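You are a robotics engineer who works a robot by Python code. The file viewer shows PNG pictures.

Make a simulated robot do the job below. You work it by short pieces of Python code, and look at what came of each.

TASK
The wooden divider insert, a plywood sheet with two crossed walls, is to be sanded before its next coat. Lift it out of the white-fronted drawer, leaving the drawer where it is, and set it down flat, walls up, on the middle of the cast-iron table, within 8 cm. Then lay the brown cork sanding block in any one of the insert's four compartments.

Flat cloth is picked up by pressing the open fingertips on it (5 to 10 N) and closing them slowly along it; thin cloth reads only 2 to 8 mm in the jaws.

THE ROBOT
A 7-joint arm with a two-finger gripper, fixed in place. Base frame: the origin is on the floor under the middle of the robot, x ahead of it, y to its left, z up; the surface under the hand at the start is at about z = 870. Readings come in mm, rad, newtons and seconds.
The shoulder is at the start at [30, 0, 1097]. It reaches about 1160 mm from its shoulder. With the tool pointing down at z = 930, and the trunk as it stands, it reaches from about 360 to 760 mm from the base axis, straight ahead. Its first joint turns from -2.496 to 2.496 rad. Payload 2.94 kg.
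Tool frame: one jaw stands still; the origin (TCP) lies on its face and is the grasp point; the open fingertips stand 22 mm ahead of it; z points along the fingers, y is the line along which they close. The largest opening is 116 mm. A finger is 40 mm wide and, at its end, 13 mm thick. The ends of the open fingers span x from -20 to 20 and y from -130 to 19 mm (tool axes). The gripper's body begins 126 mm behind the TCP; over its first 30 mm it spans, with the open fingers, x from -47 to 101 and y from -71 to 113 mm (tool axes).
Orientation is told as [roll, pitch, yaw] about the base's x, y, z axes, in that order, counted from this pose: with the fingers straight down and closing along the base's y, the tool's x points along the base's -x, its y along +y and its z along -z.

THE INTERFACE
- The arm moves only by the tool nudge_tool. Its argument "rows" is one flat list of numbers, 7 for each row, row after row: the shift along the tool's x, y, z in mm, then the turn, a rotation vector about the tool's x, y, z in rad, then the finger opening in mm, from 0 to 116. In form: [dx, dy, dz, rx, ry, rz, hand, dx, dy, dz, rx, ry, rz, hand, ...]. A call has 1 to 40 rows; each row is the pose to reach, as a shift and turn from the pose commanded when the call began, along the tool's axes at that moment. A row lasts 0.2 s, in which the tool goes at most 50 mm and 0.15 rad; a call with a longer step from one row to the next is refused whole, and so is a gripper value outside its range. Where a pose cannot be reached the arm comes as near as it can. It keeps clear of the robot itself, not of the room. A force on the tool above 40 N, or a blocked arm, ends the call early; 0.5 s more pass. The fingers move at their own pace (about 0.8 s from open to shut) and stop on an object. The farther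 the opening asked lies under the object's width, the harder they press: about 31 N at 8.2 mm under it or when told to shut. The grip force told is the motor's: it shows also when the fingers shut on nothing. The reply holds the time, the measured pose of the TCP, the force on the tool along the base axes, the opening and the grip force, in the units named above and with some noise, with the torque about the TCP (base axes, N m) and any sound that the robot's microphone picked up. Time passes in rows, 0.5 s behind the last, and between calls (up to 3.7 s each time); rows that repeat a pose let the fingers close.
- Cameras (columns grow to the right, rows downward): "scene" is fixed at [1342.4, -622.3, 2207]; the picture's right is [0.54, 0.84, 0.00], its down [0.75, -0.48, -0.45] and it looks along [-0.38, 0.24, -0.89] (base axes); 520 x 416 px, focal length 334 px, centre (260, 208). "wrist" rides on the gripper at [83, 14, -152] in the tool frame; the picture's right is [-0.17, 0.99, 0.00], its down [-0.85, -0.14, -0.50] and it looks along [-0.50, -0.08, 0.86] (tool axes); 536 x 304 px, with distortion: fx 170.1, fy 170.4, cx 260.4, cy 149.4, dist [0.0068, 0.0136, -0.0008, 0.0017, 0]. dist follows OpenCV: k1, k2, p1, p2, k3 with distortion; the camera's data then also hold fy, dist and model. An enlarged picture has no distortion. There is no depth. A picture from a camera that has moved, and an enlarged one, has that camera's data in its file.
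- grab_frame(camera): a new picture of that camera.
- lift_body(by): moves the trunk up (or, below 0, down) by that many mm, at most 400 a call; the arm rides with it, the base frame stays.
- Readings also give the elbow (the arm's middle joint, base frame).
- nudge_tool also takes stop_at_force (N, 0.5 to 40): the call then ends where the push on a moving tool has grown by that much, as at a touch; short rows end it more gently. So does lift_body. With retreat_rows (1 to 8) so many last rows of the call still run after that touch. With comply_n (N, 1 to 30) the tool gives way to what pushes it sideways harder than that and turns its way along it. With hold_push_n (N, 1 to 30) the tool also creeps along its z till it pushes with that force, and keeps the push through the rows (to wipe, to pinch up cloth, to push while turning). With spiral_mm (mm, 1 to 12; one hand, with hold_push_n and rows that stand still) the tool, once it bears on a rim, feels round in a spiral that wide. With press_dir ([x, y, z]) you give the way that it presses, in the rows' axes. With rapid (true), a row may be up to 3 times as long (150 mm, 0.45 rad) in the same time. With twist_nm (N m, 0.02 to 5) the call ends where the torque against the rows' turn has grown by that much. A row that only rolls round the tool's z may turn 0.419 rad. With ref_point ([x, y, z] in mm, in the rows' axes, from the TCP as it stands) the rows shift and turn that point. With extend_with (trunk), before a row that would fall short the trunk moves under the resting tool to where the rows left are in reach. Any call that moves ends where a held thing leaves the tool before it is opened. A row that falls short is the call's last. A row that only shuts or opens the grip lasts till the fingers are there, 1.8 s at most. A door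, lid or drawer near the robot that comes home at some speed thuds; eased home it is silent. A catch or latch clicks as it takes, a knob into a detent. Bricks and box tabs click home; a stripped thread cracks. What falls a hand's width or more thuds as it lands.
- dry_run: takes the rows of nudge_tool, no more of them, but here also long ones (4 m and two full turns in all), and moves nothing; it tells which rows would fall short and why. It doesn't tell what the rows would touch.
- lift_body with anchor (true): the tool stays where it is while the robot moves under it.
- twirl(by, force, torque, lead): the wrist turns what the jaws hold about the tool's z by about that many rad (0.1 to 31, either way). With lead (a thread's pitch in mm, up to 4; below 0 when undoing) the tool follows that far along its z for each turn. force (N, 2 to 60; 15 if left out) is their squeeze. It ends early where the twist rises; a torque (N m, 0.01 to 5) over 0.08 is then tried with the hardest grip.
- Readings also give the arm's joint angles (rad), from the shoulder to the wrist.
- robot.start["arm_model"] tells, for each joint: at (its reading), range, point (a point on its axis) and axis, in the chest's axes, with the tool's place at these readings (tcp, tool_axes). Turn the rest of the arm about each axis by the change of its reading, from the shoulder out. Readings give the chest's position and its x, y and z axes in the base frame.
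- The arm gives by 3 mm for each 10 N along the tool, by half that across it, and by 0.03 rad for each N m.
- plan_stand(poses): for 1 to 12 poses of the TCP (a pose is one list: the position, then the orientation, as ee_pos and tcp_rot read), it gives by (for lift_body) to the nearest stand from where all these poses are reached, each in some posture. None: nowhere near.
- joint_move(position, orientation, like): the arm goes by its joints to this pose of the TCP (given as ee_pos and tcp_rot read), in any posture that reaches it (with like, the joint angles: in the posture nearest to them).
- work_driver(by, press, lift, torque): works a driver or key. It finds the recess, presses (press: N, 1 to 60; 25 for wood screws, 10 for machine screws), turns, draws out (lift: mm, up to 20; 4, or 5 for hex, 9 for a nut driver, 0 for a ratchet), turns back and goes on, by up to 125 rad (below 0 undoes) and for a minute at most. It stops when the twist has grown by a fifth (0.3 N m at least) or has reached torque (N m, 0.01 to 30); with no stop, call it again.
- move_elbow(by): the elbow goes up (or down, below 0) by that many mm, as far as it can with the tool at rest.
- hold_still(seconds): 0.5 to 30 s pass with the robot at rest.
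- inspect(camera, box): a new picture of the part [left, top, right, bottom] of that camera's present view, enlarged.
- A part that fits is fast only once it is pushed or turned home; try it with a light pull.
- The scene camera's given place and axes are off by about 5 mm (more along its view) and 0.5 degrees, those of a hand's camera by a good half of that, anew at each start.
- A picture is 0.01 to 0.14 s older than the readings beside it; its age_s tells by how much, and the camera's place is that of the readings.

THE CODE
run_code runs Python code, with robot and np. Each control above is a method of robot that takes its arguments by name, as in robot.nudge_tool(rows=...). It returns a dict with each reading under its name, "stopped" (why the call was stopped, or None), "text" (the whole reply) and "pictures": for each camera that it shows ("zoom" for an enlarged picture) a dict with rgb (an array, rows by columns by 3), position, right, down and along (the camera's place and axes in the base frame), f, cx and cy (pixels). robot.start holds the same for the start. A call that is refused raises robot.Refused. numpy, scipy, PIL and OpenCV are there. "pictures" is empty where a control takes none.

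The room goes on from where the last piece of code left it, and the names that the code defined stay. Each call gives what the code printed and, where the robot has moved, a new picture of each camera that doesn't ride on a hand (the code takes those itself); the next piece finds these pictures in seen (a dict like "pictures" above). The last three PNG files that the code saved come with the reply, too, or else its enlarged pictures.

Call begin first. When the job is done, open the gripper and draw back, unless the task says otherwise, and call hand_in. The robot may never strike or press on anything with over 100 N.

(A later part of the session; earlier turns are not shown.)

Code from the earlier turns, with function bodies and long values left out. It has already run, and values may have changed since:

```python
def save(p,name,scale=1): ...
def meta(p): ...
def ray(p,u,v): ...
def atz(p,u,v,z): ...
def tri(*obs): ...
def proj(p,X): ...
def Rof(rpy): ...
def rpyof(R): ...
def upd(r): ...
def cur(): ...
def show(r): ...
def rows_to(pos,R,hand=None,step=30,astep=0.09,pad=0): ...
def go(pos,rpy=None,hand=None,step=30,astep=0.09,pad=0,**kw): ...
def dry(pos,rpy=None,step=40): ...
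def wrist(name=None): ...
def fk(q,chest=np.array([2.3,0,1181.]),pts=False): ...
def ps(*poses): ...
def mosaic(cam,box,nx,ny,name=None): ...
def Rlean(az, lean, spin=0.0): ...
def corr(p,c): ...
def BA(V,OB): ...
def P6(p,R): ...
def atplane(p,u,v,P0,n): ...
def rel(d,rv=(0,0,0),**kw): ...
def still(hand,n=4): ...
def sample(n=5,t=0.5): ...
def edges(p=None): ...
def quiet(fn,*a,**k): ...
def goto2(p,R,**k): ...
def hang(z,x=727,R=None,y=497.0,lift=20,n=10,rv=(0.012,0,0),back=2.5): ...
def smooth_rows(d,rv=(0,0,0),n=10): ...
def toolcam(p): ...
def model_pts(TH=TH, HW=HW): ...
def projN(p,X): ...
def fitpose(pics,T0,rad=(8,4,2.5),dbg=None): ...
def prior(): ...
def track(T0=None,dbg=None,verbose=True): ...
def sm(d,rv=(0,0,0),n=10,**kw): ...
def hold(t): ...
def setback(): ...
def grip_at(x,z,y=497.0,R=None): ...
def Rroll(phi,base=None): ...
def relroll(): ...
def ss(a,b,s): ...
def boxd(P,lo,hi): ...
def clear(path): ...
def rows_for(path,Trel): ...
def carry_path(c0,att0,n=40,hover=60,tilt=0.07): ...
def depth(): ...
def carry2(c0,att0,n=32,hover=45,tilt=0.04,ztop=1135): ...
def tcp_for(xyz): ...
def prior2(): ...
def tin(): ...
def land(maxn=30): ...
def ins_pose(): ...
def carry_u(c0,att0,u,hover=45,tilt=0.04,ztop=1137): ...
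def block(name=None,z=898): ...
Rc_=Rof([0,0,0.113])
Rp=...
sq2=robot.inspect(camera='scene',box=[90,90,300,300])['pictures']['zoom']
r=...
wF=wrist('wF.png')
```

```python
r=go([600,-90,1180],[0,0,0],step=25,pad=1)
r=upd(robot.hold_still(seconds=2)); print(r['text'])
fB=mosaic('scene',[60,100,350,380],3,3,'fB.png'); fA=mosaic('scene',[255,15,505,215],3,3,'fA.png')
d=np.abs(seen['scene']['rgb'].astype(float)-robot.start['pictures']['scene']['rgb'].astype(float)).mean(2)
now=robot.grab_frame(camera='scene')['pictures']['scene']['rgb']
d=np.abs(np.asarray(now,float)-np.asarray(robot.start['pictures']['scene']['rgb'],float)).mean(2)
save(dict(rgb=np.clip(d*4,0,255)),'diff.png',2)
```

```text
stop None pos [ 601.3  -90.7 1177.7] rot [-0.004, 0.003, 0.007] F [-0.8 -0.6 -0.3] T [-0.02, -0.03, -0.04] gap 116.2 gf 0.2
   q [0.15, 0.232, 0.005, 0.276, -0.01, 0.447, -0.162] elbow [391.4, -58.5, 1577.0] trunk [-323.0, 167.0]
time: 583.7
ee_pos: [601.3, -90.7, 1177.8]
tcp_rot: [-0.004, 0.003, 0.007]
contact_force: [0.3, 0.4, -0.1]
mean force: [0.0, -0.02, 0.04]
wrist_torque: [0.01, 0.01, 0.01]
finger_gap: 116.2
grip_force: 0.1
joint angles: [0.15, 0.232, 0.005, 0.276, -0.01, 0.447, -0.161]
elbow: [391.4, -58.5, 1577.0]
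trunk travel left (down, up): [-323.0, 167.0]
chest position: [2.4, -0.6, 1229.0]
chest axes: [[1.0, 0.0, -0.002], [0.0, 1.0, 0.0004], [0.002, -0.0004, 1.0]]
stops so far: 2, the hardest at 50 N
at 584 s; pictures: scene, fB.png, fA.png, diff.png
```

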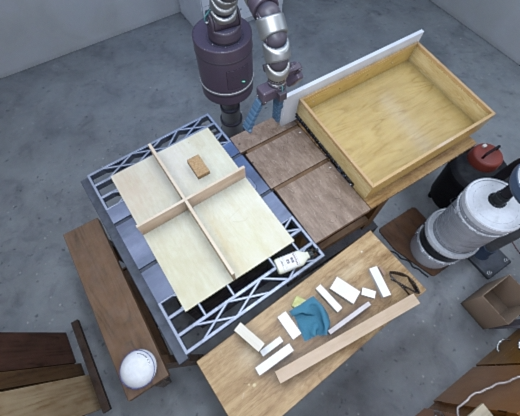

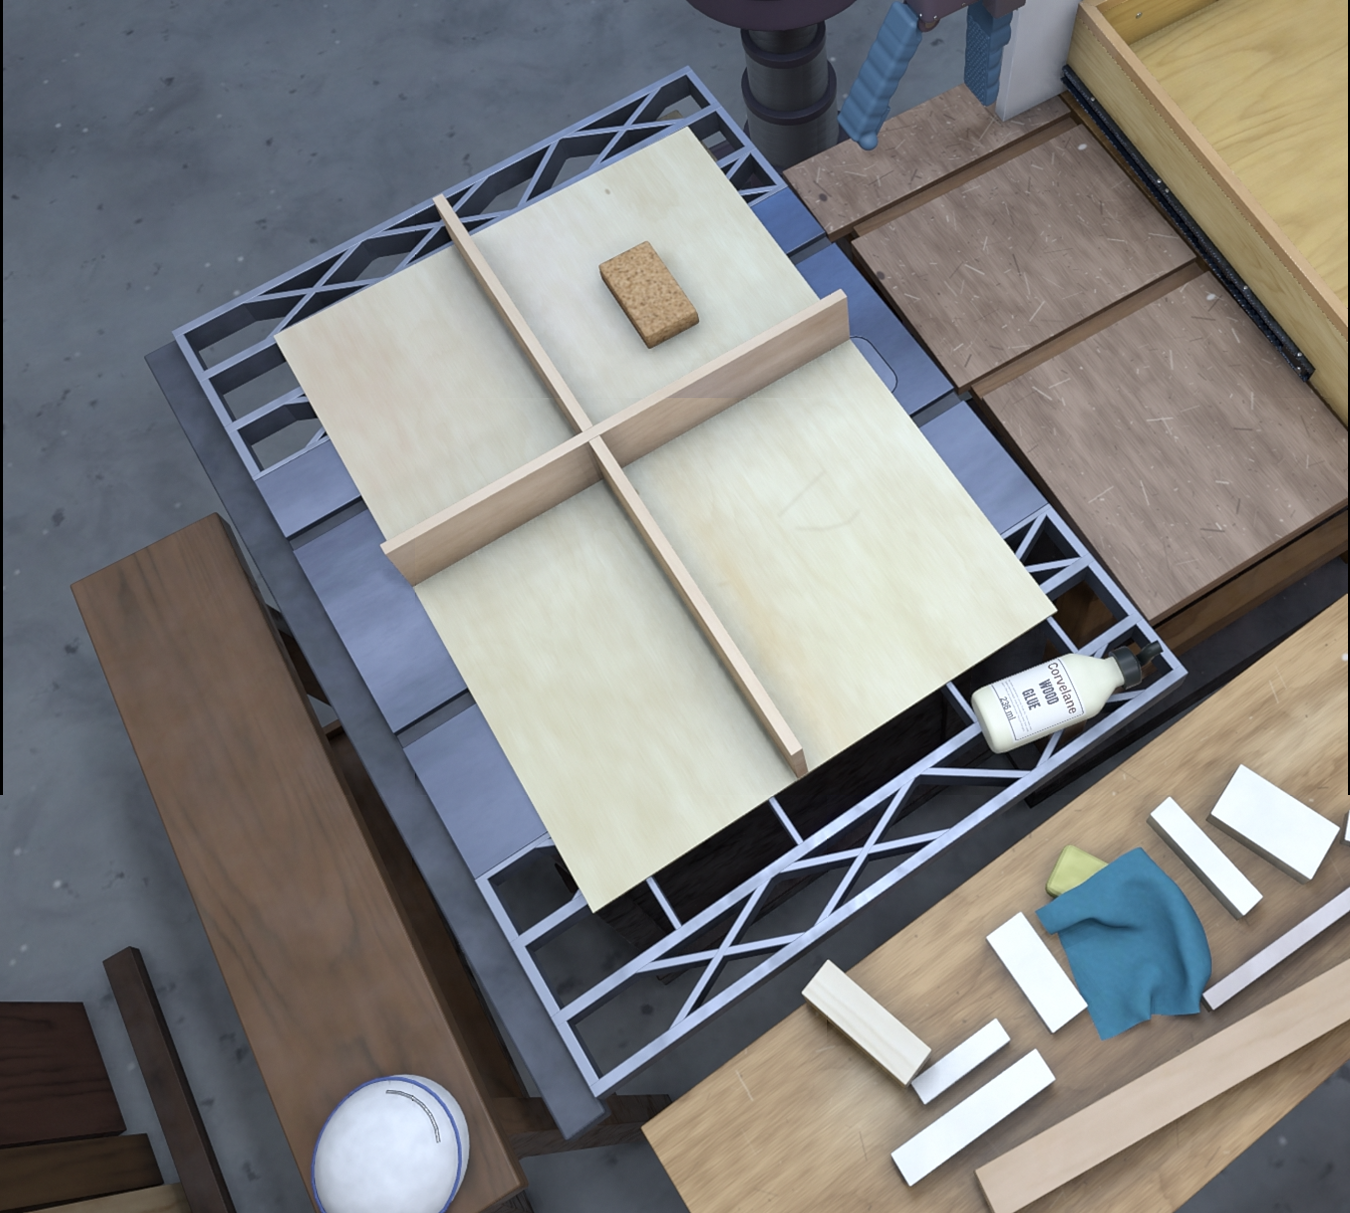

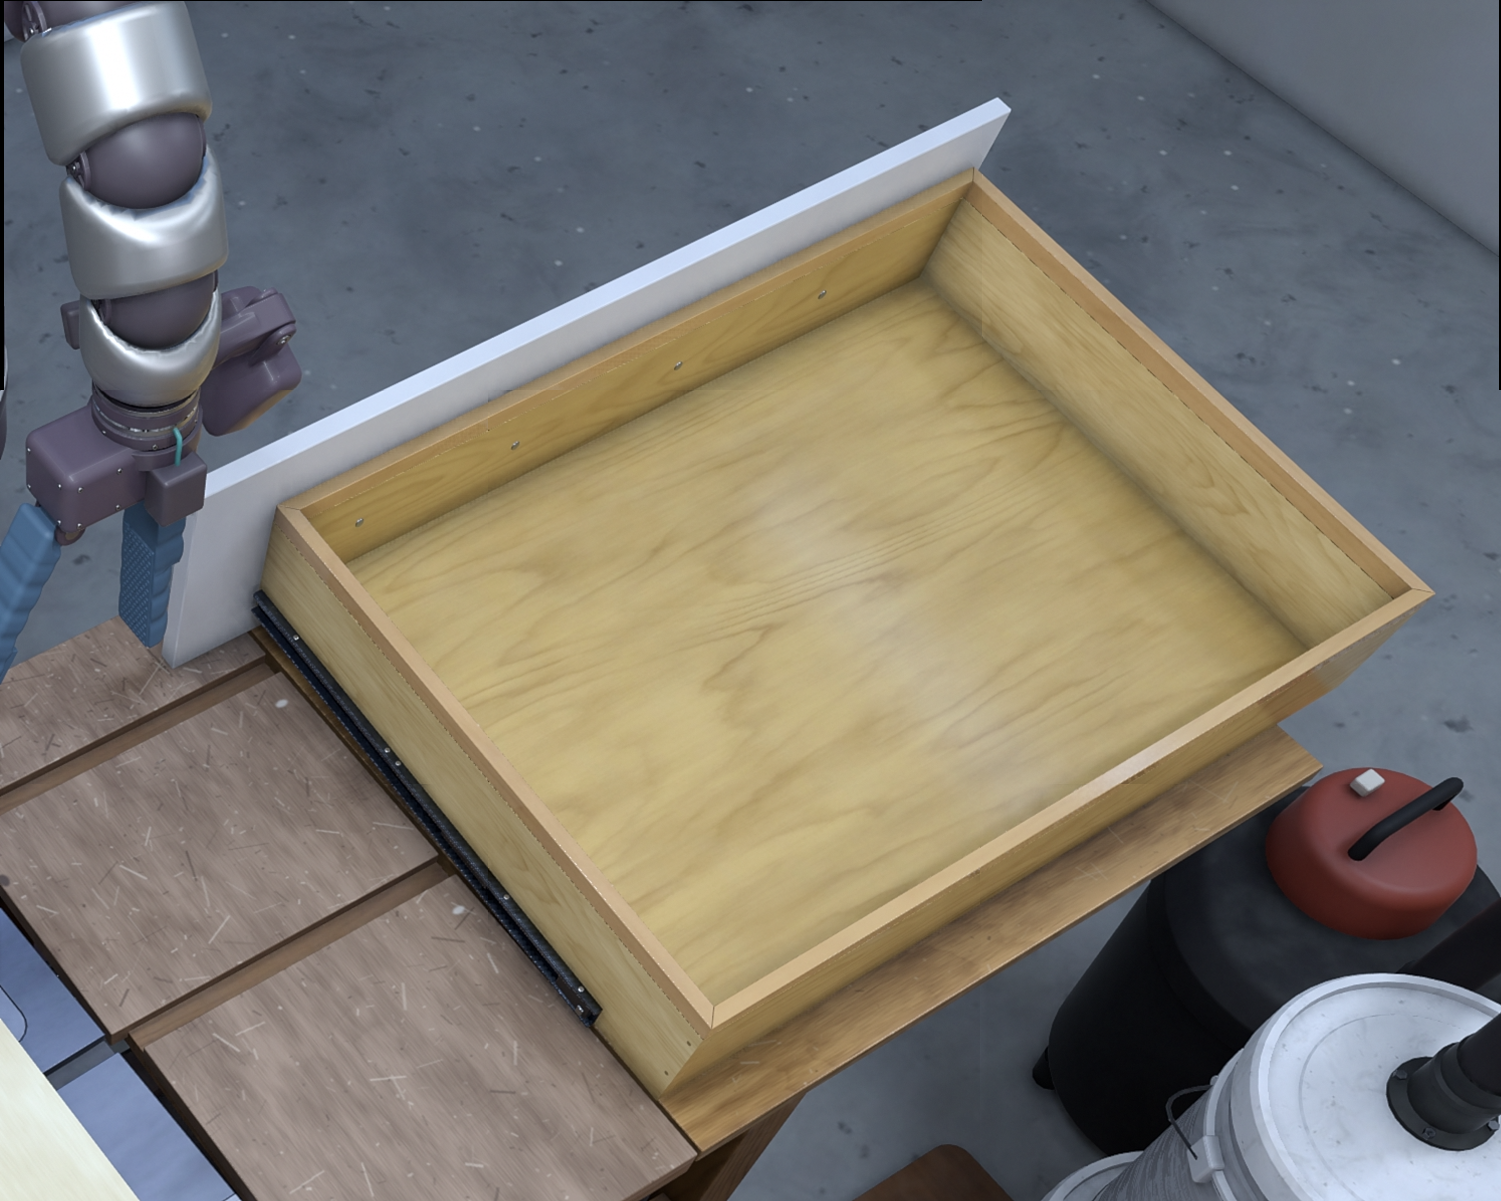

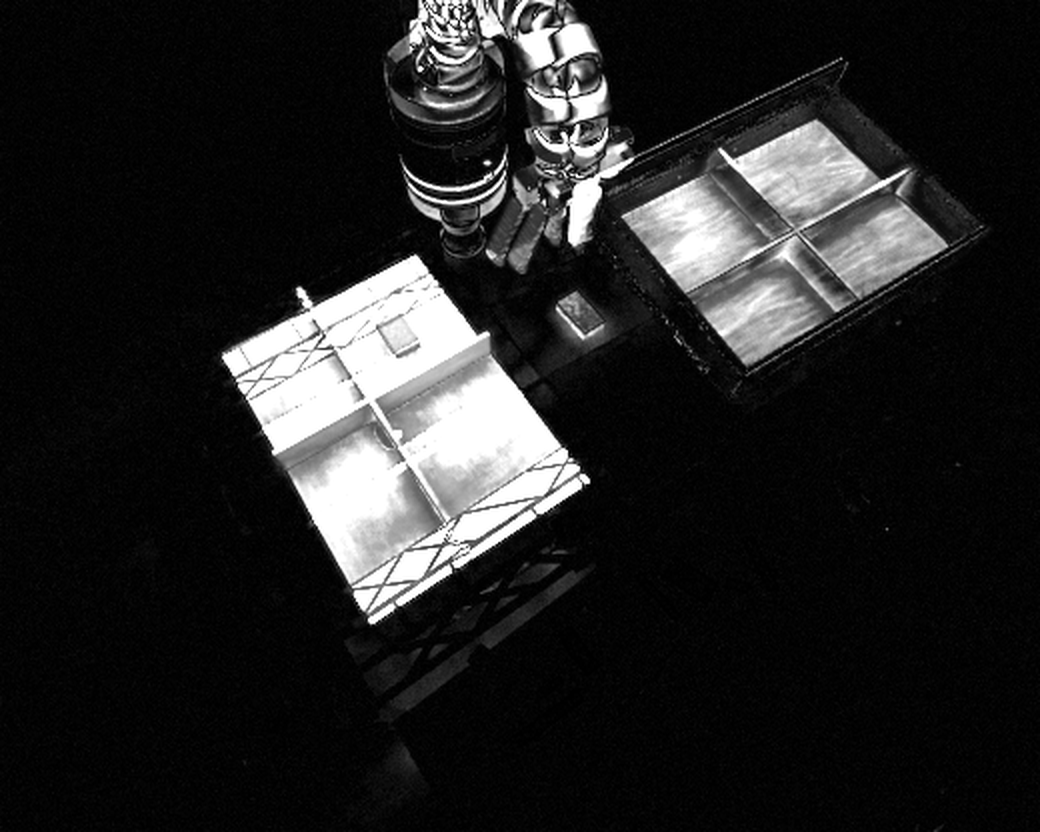

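Request:
hand_in()

```text
Handed in.
```

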